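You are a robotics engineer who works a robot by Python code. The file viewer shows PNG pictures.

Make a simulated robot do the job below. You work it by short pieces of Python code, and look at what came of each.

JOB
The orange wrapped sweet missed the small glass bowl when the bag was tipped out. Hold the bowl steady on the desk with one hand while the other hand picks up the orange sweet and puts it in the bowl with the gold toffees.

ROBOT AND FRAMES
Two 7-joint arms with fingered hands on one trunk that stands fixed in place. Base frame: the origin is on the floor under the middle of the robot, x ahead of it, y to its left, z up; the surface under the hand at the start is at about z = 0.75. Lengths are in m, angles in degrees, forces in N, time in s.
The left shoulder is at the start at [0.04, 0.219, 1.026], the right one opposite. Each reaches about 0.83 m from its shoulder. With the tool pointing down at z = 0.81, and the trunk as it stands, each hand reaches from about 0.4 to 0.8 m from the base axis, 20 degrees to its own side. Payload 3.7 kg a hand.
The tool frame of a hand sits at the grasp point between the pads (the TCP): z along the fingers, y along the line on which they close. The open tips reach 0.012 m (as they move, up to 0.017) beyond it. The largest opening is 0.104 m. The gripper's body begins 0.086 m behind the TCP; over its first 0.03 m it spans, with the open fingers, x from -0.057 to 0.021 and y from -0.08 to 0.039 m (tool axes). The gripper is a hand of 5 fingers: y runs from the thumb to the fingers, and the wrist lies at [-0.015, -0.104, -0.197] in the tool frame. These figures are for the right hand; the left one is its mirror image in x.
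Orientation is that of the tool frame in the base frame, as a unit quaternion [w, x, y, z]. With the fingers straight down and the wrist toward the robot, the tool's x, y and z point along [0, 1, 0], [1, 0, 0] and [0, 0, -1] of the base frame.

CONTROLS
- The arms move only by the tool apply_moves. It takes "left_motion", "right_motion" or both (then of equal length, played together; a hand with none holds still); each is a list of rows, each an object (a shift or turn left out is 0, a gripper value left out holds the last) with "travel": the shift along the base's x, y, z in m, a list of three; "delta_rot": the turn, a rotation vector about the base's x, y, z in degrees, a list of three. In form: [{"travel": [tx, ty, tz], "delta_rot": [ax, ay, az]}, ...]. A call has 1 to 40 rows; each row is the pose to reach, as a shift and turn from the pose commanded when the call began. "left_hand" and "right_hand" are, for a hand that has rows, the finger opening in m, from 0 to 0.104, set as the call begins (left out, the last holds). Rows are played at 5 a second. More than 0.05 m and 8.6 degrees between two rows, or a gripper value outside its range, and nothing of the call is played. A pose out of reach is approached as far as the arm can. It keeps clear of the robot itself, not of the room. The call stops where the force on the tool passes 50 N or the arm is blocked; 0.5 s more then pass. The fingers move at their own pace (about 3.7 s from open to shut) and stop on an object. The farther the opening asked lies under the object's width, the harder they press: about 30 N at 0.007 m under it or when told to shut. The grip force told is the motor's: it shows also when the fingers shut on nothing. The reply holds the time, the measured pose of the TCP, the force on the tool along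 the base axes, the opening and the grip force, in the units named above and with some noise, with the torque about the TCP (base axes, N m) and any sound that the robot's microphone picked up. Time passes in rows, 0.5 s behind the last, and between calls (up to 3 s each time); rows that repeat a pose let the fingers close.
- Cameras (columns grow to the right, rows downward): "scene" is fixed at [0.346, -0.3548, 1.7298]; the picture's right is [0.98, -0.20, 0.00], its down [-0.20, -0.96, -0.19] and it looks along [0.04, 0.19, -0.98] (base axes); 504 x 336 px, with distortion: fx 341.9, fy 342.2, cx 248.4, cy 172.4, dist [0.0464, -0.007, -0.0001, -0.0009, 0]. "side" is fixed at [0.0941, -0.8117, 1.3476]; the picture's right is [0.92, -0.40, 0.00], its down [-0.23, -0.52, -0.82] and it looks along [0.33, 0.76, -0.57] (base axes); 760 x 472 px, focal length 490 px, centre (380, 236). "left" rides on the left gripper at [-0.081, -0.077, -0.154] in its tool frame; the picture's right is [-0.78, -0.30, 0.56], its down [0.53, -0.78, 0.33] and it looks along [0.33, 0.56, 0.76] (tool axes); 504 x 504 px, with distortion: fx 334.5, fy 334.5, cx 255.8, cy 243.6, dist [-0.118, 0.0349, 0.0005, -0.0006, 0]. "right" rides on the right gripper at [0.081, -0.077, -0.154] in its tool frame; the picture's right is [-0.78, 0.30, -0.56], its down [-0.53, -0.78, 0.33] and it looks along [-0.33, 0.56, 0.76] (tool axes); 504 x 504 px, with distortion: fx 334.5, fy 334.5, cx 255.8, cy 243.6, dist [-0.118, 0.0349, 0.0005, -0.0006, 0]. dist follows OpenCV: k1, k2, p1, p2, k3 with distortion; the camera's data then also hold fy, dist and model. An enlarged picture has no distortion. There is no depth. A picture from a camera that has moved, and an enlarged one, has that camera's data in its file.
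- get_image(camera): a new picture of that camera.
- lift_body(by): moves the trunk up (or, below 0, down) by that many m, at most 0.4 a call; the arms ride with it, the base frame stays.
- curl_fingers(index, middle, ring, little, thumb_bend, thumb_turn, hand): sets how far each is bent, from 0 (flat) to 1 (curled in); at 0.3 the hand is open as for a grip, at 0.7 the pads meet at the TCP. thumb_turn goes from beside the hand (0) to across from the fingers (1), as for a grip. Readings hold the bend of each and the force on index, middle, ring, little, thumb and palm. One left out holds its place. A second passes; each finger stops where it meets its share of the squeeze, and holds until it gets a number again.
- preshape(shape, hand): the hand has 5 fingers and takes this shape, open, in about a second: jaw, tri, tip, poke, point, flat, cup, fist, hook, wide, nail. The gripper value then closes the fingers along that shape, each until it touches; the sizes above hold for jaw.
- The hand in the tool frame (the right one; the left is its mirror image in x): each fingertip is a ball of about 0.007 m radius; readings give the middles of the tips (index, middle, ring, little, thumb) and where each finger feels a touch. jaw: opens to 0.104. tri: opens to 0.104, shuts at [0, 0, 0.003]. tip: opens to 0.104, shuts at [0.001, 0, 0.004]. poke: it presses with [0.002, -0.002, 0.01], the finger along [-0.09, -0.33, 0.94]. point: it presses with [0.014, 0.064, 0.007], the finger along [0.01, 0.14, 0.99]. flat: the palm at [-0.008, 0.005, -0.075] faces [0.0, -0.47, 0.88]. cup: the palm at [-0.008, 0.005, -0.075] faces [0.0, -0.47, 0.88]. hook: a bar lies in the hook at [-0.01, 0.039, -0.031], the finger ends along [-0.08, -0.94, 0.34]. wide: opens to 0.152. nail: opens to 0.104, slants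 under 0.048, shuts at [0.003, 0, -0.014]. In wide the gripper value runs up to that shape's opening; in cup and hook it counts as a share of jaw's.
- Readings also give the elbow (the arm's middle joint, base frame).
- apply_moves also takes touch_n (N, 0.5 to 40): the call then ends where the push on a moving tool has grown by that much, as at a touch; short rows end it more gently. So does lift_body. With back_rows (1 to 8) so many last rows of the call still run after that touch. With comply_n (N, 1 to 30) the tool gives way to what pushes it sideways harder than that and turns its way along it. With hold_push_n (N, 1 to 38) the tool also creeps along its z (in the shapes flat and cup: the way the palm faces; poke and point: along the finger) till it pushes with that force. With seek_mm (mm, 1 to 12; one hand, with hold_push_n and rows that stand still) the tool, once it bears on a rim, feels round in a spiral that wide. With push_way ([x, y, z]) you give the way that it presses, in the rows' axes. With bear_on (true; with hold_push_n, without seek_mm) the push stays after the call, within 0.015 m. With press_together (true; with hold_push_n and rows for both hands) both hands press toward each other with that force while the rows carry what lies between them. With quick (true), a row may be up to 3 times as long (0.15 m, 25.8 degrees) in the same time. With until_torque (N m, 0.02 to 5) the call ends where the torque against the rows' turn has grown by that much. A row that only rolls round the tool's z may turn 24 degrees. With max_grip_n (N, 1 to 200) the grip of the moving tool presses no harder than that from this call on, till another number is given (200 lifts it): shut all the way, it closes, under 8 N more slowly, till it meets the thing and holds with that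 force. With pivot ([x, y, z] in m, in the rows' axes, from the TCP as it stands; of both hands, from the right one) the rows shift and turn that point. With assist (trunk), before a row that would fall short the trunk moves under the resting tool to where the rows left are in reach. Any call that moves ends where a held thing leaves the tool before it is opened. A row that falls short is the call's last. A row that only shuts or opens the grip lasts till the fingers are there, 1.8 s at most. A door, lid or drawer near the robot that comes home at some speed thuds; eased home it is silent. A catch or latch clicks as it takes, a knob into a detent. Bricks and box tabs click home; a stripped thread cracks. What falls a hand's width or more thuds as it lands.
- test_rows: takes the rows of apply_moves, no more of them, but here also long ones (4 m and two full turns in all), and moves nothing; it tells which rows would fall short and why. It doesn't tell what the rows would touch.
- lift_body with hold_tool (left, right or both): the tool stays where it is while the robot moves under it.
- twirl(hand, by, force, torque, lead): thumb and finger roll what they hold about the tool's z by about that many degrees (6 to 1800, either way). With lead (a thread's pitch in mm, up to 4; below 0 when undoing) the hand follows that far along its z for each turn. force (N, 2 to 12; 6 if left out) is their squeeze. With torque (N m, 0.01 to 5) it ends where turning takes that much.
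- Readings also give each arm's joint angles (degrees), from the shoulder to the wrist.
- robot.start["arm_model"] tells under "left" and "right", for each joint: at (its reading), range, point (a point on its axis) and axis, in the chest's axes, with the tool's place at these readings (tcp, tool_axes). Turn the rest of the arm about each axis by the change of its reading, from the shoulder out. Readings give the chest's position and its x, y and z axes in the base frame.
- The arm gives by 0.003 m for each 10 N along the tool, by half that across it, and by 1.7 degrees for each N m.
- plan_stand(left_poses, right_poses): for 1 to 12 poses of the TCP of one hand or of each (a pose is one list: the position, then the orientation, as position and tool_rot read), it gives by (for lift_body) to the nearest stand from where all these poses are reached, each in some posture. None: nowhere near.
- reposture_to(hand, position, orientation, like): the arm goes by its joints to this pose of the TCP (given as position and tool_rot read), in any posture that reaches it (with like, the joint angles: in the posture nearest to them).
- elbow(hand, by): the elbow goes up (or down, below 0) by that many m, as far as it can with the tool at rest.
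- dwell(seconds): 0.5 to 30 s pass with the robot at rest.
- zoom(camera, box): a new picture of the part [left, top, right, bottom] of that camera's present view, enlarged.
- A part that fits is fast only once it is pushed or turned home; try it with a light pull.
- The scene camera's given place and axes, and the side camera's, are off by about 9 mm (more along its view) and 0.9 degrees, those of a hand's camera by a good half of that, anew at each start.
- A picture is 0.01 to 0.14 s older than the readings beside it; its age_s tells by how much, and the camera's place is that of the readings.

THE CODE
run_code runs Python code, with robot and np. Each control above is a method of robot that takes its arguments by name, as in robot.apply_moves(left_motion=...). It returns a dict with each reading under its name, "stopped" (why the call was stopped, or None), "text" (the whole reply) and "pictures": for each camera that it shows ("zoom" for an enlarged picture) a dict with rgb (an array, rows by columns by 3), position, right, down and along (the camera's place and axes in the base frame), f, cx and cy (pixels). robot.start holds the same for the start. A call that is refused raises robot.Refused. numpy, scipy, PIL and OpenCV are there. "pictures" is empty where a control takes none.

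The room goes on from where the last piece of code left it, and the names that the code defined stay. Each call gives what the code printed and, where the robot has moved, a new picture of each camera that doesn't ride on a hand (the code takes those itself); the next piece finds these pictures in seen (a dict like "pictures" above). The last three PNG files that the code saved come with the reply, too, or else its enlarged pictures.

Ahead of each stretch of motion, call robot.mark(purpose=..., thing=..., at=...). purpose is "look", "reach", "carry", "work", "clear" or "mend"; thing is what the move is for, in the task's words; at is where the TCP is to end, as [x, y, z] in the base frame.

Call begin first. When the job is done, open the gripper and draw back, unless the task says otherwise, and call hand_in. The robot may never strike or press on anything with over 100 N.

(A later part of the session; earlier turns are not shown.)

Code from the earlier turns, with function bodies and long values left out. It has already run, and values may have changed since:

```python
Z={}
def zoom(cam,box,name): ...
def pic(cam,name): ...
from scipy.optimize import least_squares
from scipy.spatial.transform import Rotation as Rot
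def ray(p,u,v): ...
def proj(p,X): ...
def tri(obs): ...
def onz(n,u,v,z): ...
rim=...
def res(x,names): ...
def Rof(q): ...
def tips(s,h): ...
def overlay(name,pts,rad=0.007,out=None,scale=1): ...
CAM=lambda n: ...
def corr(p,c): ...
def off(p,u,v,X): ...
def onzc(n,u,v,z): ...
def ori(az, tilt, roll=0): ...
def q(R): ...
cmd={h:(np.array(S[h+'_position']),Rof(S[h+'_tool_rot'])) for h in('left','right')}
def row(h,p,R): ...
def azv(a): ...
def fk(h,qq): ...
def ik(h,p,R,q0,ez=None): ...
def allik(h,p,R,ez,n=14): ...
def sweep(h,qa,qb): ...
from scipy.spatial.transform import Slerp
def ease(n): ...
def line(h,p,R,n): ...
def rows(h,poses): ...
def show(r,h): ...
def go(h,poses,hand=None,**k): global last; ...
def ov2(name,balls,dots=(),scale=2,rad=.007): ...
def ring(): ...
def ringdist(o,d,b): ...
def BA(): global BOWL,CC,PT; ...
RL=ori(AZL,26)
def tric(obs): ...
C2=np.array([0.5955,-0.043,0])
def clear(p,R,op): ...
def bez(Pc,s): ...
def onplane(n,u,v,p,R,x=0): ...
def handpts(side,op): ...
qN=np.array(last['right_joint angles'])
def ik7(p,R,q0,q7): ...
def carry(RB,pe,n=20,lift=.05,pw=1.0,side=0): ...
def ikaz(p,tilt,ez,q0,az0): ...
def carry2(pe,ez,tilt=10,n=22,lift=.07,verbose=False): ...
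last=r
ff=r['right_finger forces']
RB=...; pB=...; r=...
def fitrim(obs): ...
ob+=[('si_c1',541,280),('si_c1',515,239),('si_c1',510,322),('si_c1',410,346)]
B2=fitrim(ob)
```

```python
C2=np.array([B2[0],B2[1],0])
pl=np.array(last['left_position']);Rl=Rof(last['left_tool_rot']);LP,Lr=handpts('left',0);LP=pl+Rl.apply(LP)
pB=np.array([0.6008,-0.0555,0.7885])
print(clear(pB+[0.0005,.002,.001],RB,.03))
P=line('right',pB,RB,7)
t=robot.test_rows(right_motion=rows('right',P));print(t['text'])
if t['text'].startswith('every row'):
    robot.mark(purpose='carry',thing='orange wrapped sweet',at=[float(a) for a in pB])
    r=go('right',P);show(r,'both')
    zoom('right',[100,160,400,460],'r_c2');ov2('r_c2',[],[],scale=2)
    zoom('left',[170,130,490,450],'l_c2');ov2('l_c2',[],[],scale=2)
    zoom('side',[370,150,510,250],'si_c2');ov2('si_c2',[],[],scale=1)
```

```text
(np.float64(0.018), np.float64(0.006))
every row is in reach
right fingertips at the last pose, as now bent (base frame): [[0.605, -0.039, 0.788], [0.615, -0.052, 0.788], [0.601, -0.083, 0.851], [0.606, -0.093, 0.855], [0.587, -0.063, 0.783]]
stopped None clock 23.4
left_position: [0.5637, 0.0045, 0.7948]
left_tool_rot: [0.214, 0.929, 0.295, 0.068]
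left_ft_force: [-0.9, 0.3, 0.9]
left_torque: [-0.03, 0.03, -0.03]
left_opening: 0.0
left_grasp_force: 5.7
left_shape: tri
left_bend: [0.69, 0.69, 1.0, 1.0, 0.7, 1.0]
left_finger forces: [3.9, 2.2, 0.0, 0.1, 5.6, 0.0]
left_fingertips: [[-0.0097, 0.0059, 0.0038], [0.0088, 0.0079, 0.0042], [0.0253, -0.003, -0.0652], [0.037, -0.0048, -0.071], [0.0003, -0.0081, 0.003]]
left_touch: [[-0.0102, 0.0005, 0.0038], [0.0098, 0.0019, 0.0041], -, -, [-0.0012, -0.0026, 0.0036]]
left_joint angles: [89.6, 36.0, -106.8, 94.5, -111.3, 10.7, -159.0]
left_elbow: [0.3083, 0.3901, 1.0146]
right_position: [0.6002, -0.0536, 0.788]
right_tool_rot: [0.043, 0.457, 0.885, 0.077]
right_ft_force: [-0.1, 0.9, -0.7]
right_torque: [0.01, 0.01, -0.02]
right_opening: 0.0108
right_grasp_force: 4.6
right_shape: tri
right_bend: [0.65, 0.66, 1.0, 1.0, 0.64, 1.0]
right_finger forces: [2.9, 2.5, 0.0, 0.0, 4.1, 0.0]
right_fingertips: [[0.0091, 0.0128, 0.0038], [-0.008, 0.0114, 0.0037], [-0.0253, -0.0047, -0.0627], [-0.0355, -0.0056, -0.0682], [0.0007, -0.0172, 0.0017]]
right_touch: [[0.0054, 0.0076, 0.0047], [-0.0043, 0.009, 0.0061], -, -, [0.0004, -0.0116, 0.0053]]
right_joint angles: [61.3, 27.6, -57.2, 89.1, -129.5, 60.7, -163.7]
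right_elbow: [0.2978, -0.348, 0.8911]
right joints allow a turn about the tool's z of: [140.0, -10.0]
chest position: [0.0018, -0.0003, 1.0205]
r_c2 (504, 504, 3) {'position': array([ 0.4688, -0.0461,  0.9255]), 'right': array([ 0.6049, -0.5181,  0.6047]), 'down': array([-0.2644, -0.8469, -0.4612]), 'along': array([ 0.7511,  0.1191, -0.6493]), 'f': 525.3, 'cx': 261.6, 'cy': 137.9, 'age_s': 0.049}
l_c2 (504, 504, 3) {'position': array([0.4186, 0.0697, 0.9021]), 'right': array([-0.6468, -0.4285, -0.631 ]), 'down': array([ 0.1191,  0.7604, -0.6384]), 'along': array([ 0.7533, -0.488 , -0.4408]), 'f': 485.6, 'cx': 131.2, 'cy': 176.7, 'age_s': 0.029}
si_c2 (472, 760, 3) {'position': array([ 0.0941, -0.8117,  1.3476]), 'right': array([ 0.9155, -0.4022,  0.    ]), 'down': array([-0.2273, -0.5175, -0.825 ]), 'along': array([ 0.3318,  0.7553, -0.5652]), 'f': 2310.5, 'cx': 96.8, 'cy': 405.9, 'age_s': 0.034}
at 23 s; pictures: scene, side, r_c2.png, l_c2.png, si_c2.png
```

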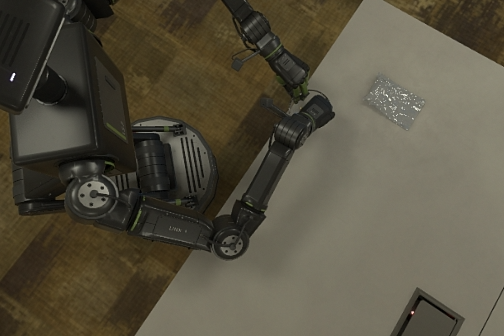

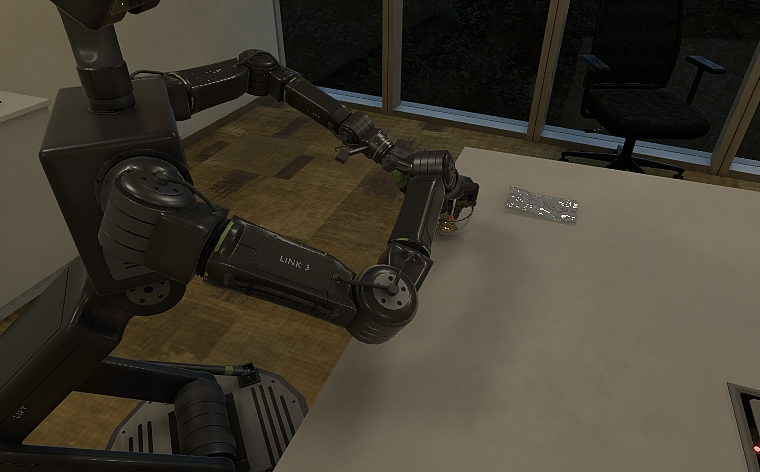

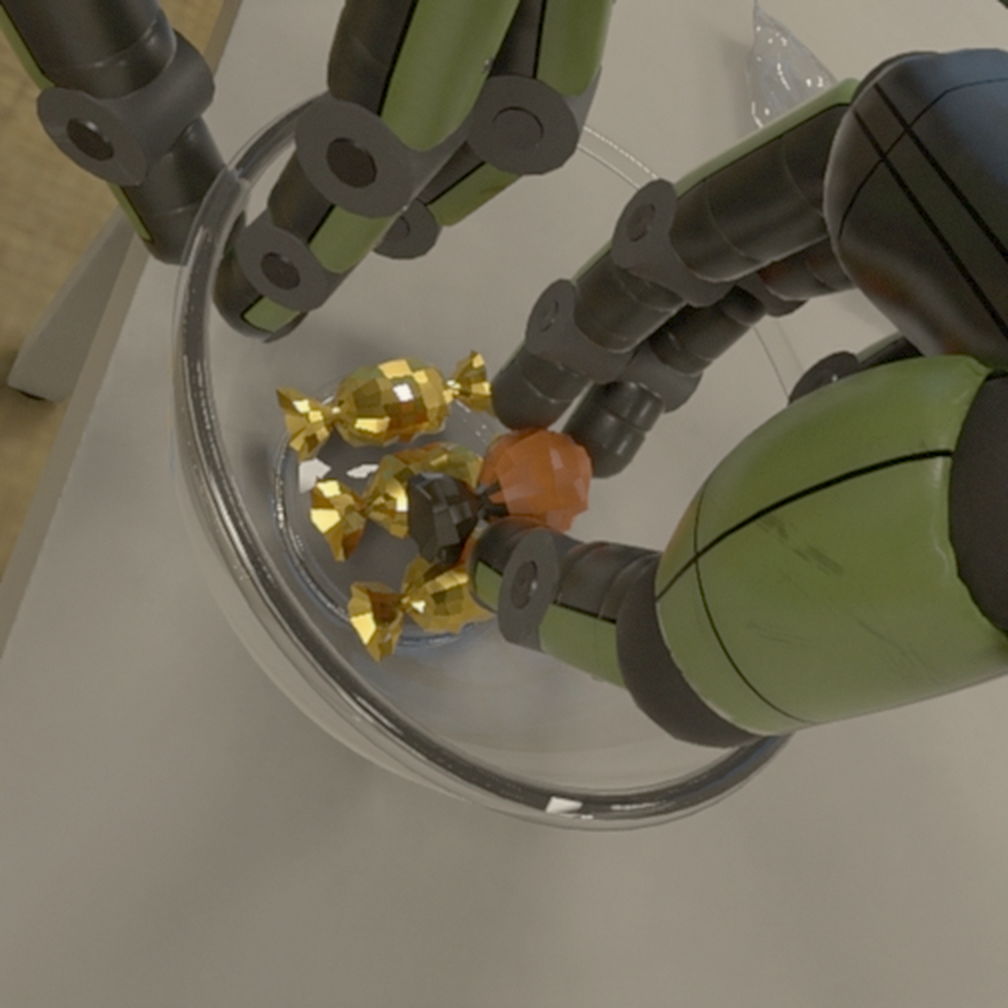

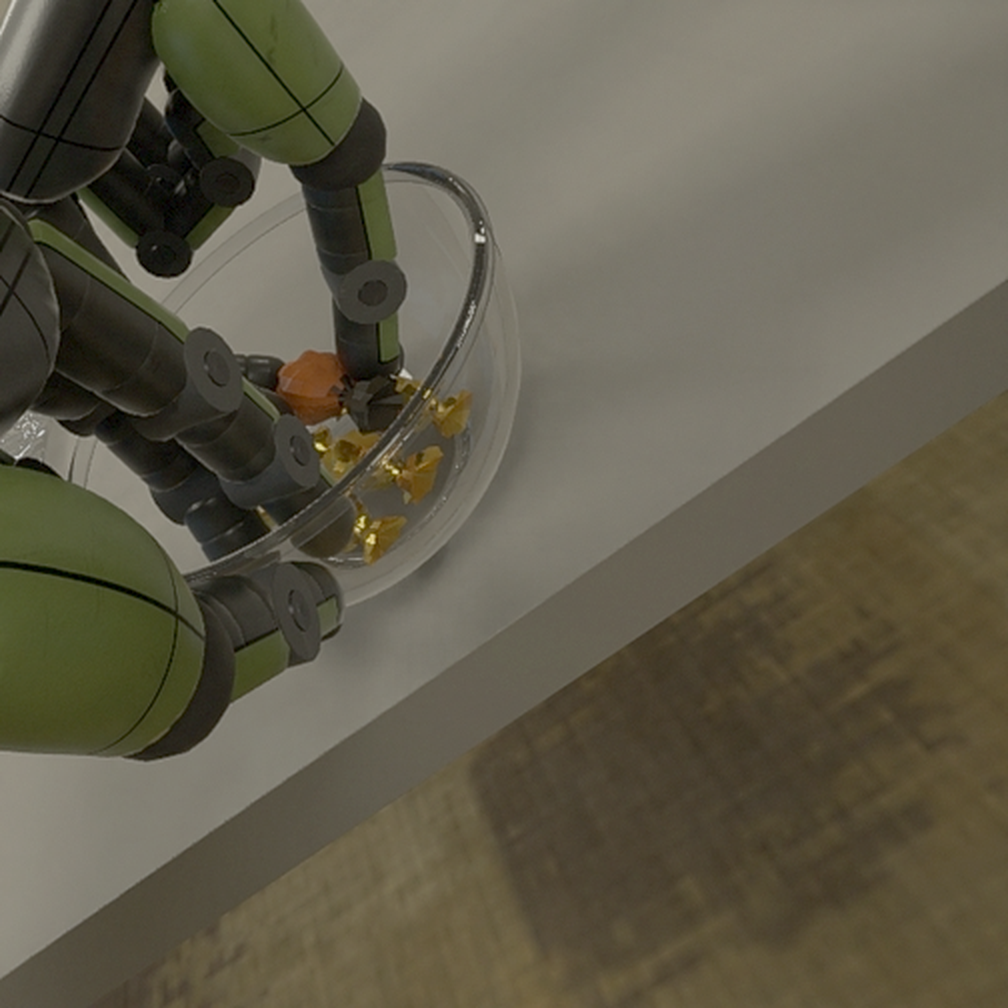

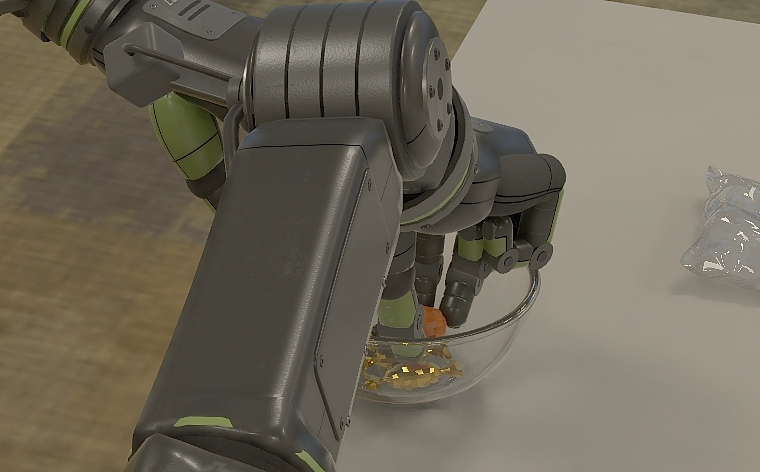

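```python
pe=np.array([0.575,-0.17,0.91]);Re=ori(28,10)
p0=cmd['right'][0];sl=Slerp([0,1],Rot.concatenate([RB,Re]))
Pc=[p0,p0+[0,0,.07],p0+[0,-.01,.11],pe]
P=[(bez(Pc,s),sl(s**3)) for s in ease(12)]
print([tuple(map(float,clear(p+[0,.002,0],R,.028))) for p,R in P])
t=robot.test_rows(right_motion=rows('right',P));print(t['text'])
if t['text'].startswith('every row'):
    robot.mark(purpose='clear',thing='orange wrapped sweet',at=[float(a) for a in pe])
    r=go('right',[cmd['right']],hand=0.028);show(r,'right')
    zoom('right',[100,160,400,460],'r_c3');ov2('r_c3',[],[],scale=1)
    if r['right_opening']>.023 and max(r['right_finger forces'])<.6:
        r=go('right',P);show(r,'both')
    zoom('left',[170,130,490,450],'l_c3');ov2('l_c3',[],[],scale=2)
    zoom('scene',[255,65,360,140],'sc_c3');ov2('sc_c3',[],ring(),scale=2)
```

```text
[(0.018, 0.007), (0.018, 0.011), (0.02, 0.019), (0.024, 0.026), (0.031, 0.037), (0.044, 0.049), (0.06, 0.061), (0.079, 0.074), (0.1, 0.088), (0.12, 0.096), (0.134, 0.104), (0.139, 0.107)]
every row is in reach
right fingertips at the last pose, as now bent (base frame): [[0.581, -0.154, 0.909], [0.589, -0.169, 0.909], [0.572, -0.197, 0.972], [0.575, -0.208, 0.977], [0.559, -0.174, 0.905]]
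stopped None clock 24.7
right_position: [0.6, -0.0535, 0.7882]
right_tool_rot: [0.044, 0.457, 0.885, 0.076]
right_ft_force: [0.4, 1.4, 0.2]
right_mean force: [-0.11, 0.26, 0.28]
right_torque: [0.0, -0.02, 0.0]
right_opening: 0.0267
right_grasp_force: 0.2
right_shape: tri
right_bend: [0.59, 0.59, 0.96, 0.98, 0.6, 1.0]
right_finger forces: [0.1, 0.0, 0.1, 0.0, 0.1, 0.0]
right_fingertips: [[0.0087, 0.0209, 0.0037], [-0.0089, 0.0214, 0.0033], [-0.0248, -0.006, -0.0571], [-0.0377, -0.008, -0.0637], [-0.0002, -0.023, 0.0027]]
right_joint angles: [61.3, 27.5, -57.2, 89.1, -129.5, 60.8, -163.7]
right_elbow: [0.2978, -0.348, 0.8911]
right joints allow a turn about the tool's z of: [140.0, -10.0]
chest position: [0.0018, -0.0003, 1.0205]
r_c3 (504, 504, 3) {'position': array([ 0.4687, -0.0461,  0.9258]), 'right': array([ 0.6051, -0.5182,  0.6044]), 'down': array([-0.2645, -0.8469, -0.4613]), 'along': array([ 0.7509,  0.1193, -0.6495]), 'f': 525.3, 'cx': 261.6, 'cy': 137.9, 'age_s': 0.049}
stopped None clock 27.6
left_position: [0.5637, 0.0043, 0.7949]
left_tool_rot: [0.214, 0.929, 0.295, 0.068]
left_ft_force: [-0.1, -0.4, 1.4]
left_torque: [0.0, -0.03, -0.02]
left_opening: 0.0
left_grasp_force: 5.6
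left_shape: tri
left_bend: [0.69, 0.69, 1.0, 1.0, 0.7, 1.0]
left_finger forces: [3.9, 2.2, 0.0, 0.0, 5.7, 0.0]
left_fingertips: [[-0.0097, 0.0059, 0.0038], [0.0088, 0.0079, 0.0042], [0.0253, -0.003, -0.0652], [0.037, -0.0048, -0.071], [0.0003, -0.0081, 0.003]]
left_touch: [[-0.0098, 0.0008, 0.0041], [0.0102, 0.0024, 0.0039], -, -, [-0.0012, -0.0017, 0.0039]]
left_joint angles: [89.8, 36.0, -106.9, 94.5, -111.1, 10.7, -159.1]
left_elbow: [0.3083, 0.3901, 1.0146]
right_position: [0.5739, -0.1668, 0.9104]
right_tool_rot: [0.046, 0.513, 0.854, 0.077]
right_ft_force: [0.2, -0.8, -0.1]
right_torque: [-0.03, -0.02, 0.01]
right_opening: 0.0267
right_grasp_force: 0.1
right_shape: tri
right_bend: [0.59, 0.59, 0.95, 0.96, 0.6, 1.0]
right_finger forces: [0.0, 0.0, 0.0, 0.1, 0.1, 0.0]
right_fingertips: [[0.0087, 0.0209, 0.0037], [-0.0089, 0.0214, 0.0033], [-0.0244, -0.0068, -0.055], [-0.0373, -0.0093, -0.0617], [-0.0002, -0.023, 0.0027]]
right_joint angles: [69.4, 43.1, -47.9, 100.0, -116.9, 74.3, -161.7]
right_elbow: [0.2716, -0.4254, 0.9505]
right joints allow a turn about the tool's z of: [180.0, -10.0]
chest position: [0.0016, -0.0008, 1.02]
l_c3 (504, 504, 3) {'position': array([0.4185, 0.0694, 0.9022]), 'right': array([-0.6466, -0.4283, -0.6313]), 'down': array([ 0.119 ,  0.7608, -0.638 ]), 'along': array([ 0.7535, -0.4876, -0.4409]), 'f': 485.6, 'cx': 131.2, 'cy': 176.7, 'age_s': 0.027}
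sc_c3 (332, 504, 3) {'position': array([ 0.346 , -0.3548,  1.7298]), 'right': array([ 0.9796, -0.2008,  0.    ]), 'down': array([-0.1971, -0.9618, -0.1902]), 'along': array([ 0.0382,  0.1863, -0.9817]), 'f': 1521.6, 'cx': -9.9, 'cy': 475.2, 'age_s': 0.029}
at 28 s; pictures: scene, side, r_c3.png, l_c3.png, sc_c3.png
```

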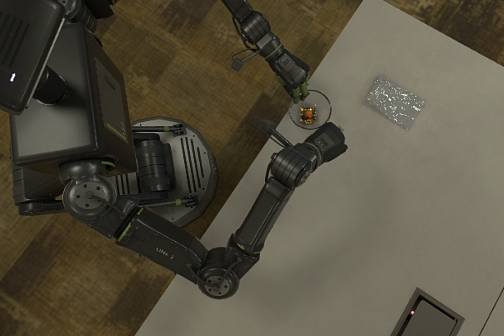

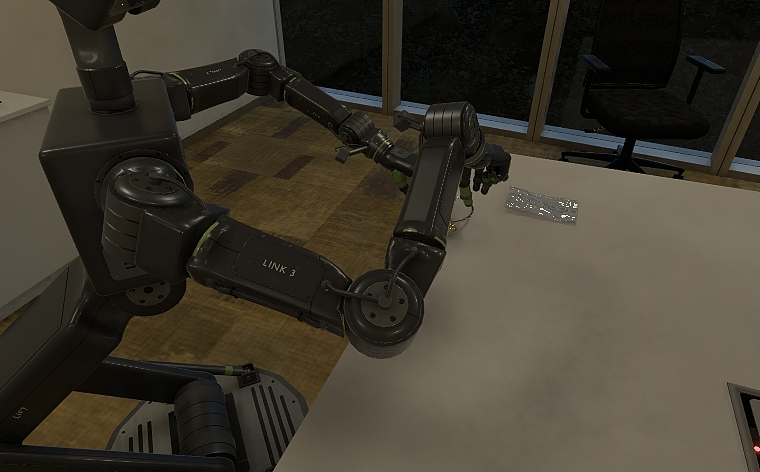

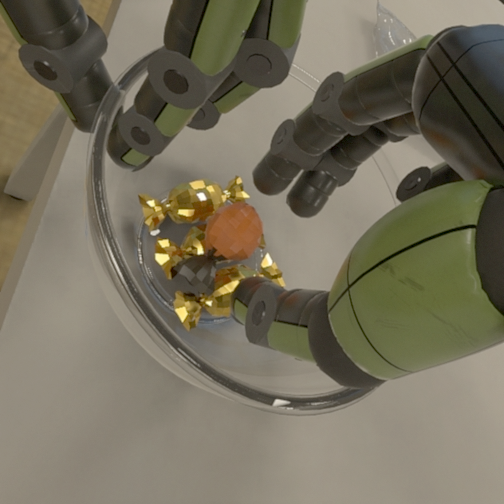

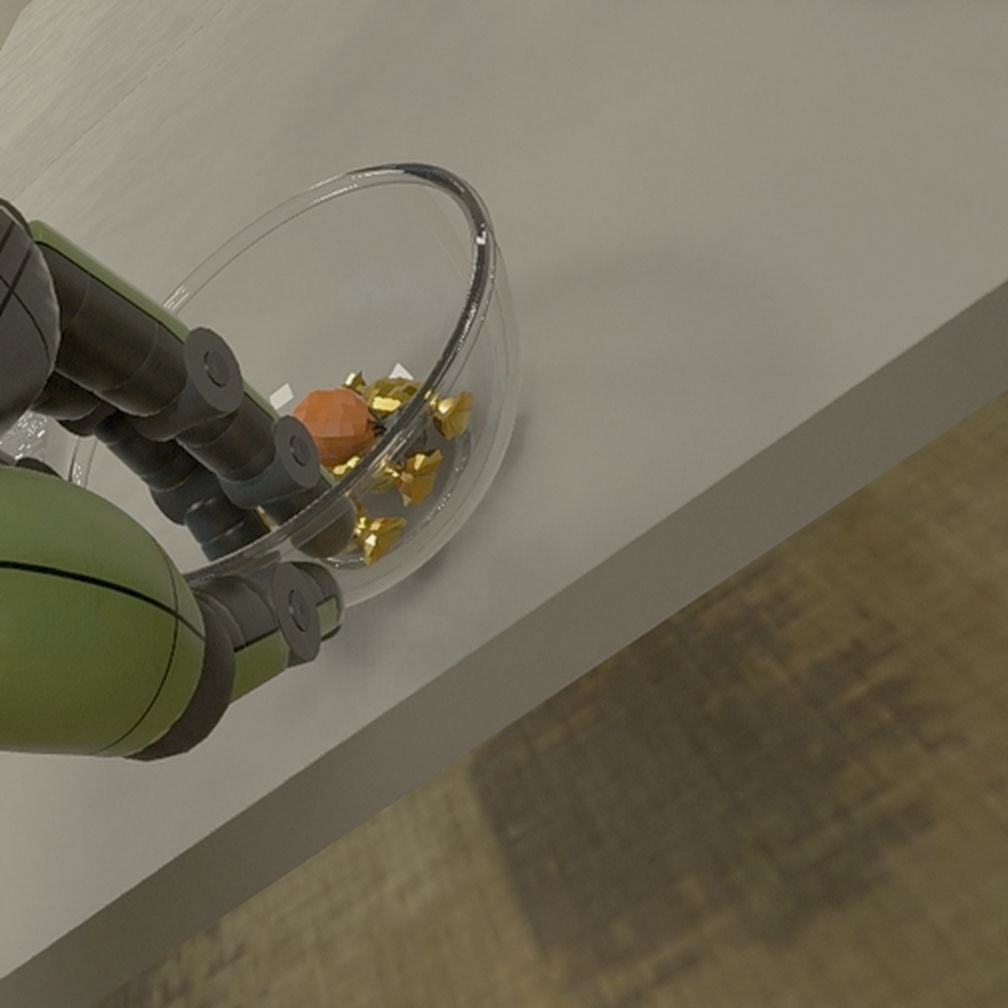

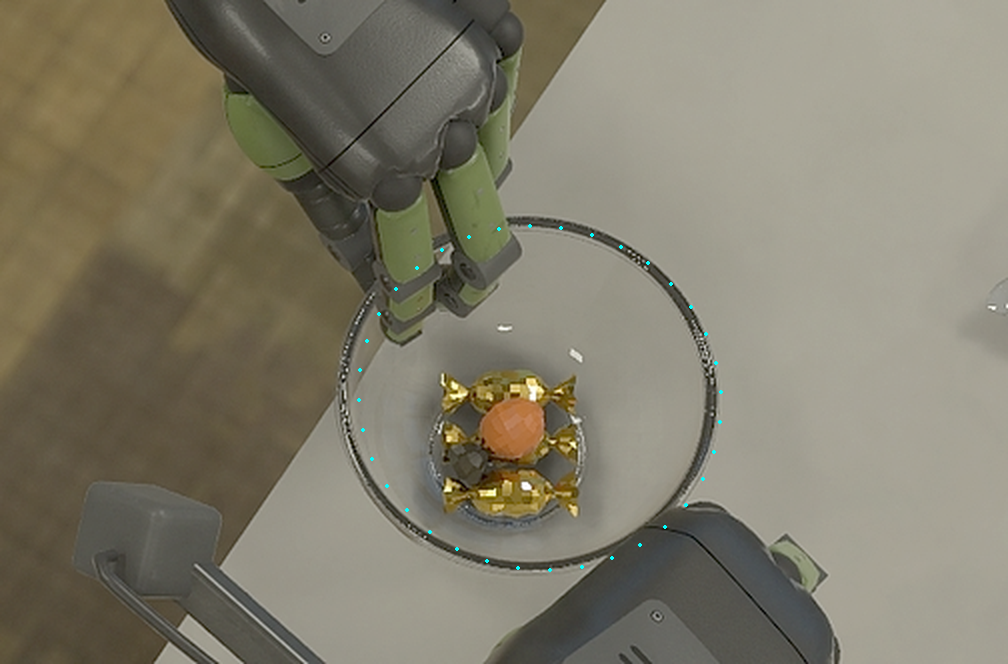

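```python
p0=cmd['left'][0];pe=p0-RL.apply([0,0,.13])+[0,.015,0];Re=ori(-50,24);sl=Slerp([0,1],Rot.concatenate([RL,Re]))
Pc=[p0,p0-RL.apply([0,0,.07]),pe]
P=[(bez(Pc,s),sl(s**2)) for s in ease(10)]
t=robot.test_rows(left_motion=rows('left',P));print(t['text'])
if t['text'].startswith('every row'):
    robot.mark(purpose='clear',thing='small glass bowl',at=[float(a) for a in pe])
    r=go('left',[cmd['left']],hand=0.026);show(r,'left')
    if r['left_opening']>.018 and max(r['left_finger forces'])<.6:
        r=go('left',P,hand=0.05);show(r,'both')
    zoom('left',[200,200,440,440],'l_e');ov2('l_e',[],ring(),scale=2)
    zoom('scene',[255,65,360,140],'sc_e');ov2('sc_e',[],ring(),scale=2)
```

```text
every row is in reach
left fingertips at the last pose, as now bent (base frame): [[0.529, 0.054, 0.912], [0.543, 0.065, 0.913], [0.531, 0.105, 0.971], [0.538, 0.115, 0.976], [0.527, 0.07, 0.907]]
stopped None clock 29.7
left_position: [0.5624, 0.0046, 0.7965]
left_tool_rot: [0.214, 0.929, 0.295, 0.068]
left_ft_force: [0.0, 0.1, 0.2]
left_mean force: [0.08, -0.02, 0.39]
left_torque: [-0.02, 0.0, 0.0]
left_opening: 0.025
left_grasp_force: 0.0
left_shape: tri
left_bend: [0.59, 0.6, 0.95, 0.96, 0.61, 1.0]
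left_finger forces: [0.0, 0.0, 0.0, 0.1, 0.0, 0.0]
left_fingertips: [[-0.0097, 0.02, 0.0039], [0.0085, 0.0202, 0.0036], [0.0255, -0.0071, -0.0562], [0.0359, -0.008, -0.0627], [0.0006, -0.0213, 0.0022]]
left_joint angles: [89.5, 36.1, -106.3, 94.8, -111.8, 11.2, -158.6]
left_elbow: [0.3097, 0.3906, 1.0141]
left joints allow a turn about the tool's z of: [0.0, -360.0]
chest position: [0.0027, -0.0006, 1.0206]
stopped None clock 32.1
left_position: [0.5316, 0.0674, 0.9145]
left_tool_rot: [0.195, 0.919, 0.335, 0.07]
left_ft_force: [0.3, -0.4, 0.1]
left_torque: [-0.02, -0.01, -0.06]
left_opening: 0.0484
left_grasp_force: 0.1
left_shape: tri
left_bend: [0.5, 0.51, 0.95, 0.96, 0.51, 1.0]
left_finger forces: [0.1, 0.0, 0.1, 0.1, 0.0, 0.0]
left_fingertips: [[-0.0089, 0.032, 0.0045], [0.0088, 0.0319, 0.0038], [0.0255, -0.0071, -0.0562], [0.0349, -0.0091, -0.0618], [-0.0002, -0.0329, 0.0033]]
left_joint angles: [110.5, 48.1, -110.5, 108.4, -95.6, 21.2, -160.7]
left_elbow: [0.2536, 0.442, 1.0955]
right_position: [0.5739, -0.167, 0.9104]
right_tool_rot: [0.046, 0.513, 0.854, 0.077]
right_ft_force: [-0.7, -0.3, 0.0]
right_torque: [0.02, 0.0, -0.03]
right_opening: 0.0267
right_grasp_force: 0.0
right_shape: tri
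right_bend: [0.59, 0.59, 0.95, 0.96, 0.6, 1.0]
right_finger forces: [0.0, 0.0, 0.0, 0.2, 0.1, 0.1]
right_fingertips: [[0.0087, 0.0209, 0.0037], [-0.0089, 0.0214, 0.0033], [-0.0244, -0.0068, -0.055], [-0.0373, -0.0093, -0.0617], [-0.0002, -0.023, 0.0027]]
right_joint angles: [69.4, 43.2, -48.0, 100.0, -116.8, 74.2, -161.8]
right_elbow: [0.2716, -0.4254, 0.9505]
left joints allow a turn about the tool's z of: [0.0, 0.0]
chest position: [0.0024, -0.0003, 1.0207]
l_e (504, 504, 3) {'position': array([0.3842, 0.1155, 1.0244]), 'right': array([-0.6246, -0.4649, -0.6275]), 'down': array([ 0.0401,  0.7834, -0.6203]), 'along': array([ 0.7799, -0.4126, -0.4707]), 'f': 658.4, 'cx': 114.3, 'cy': 89.1, 'age_s': 0.042}
sc_e (332, 504, 3) {'position': array([ 0.346 , -0.3548,  1.7298]), 'right': array([ 0.9796, -0.2008,  0.    ]), 'down': array([-0.1971, -0.9618, -0.1902]), 'along': array([ 0.0382,  0.1863, -0.9817]), 'f': 1521.6, 'cx': -9.9, 'cy': 475.2, 'age_s': 0.044}
at 32 s; pictures: scene, side, l_e.png, sc_e.png
```

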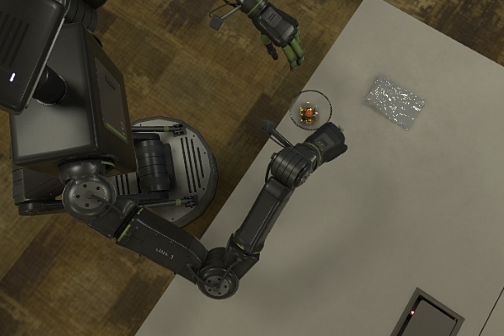

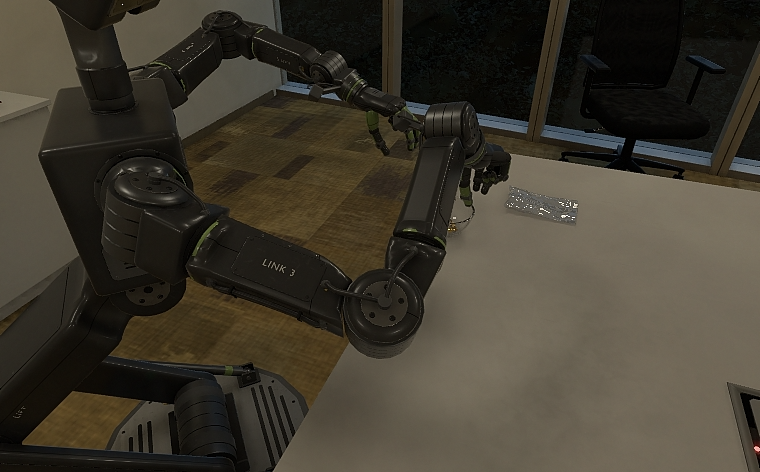

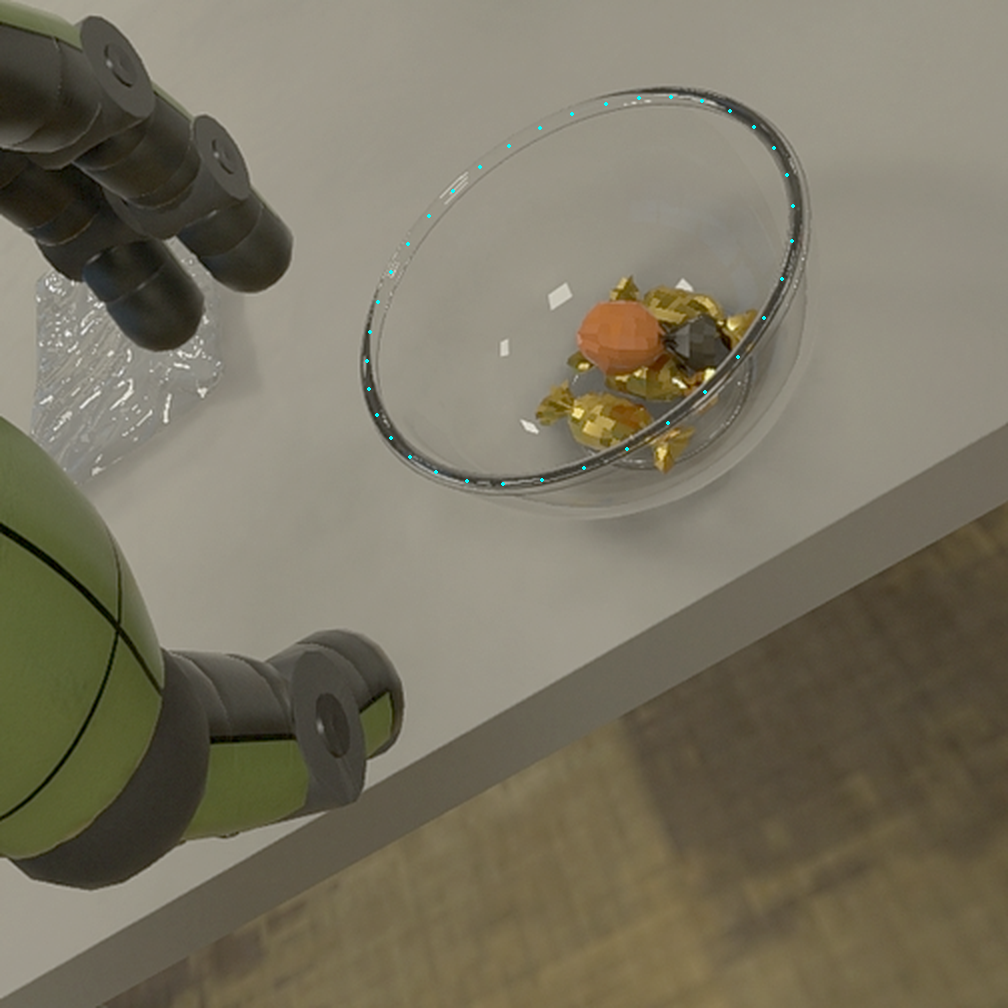

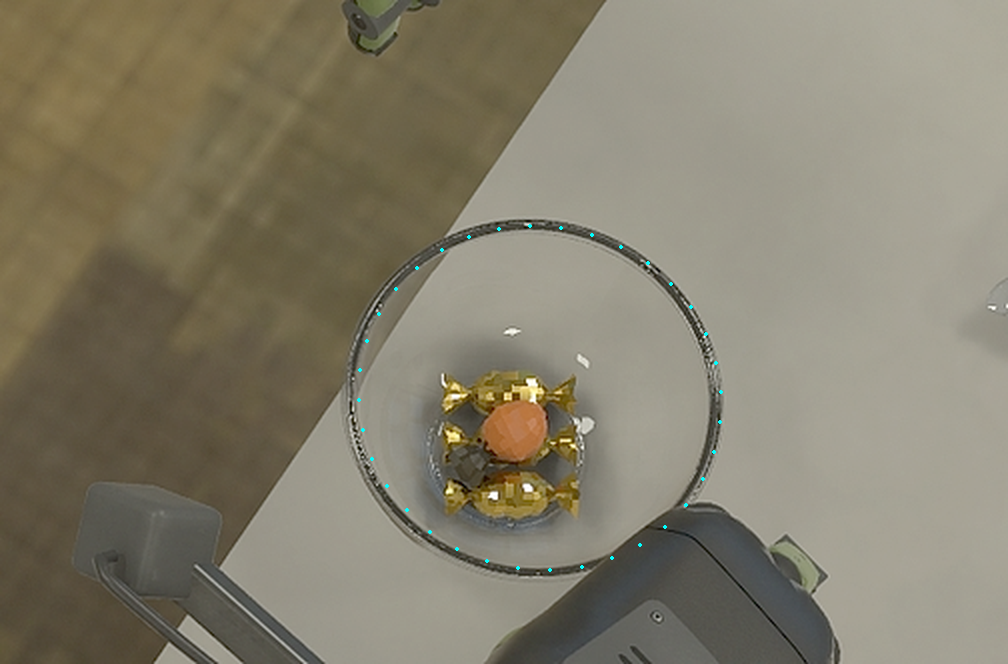

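Request:
hand_in()

```text
Handed in.
```

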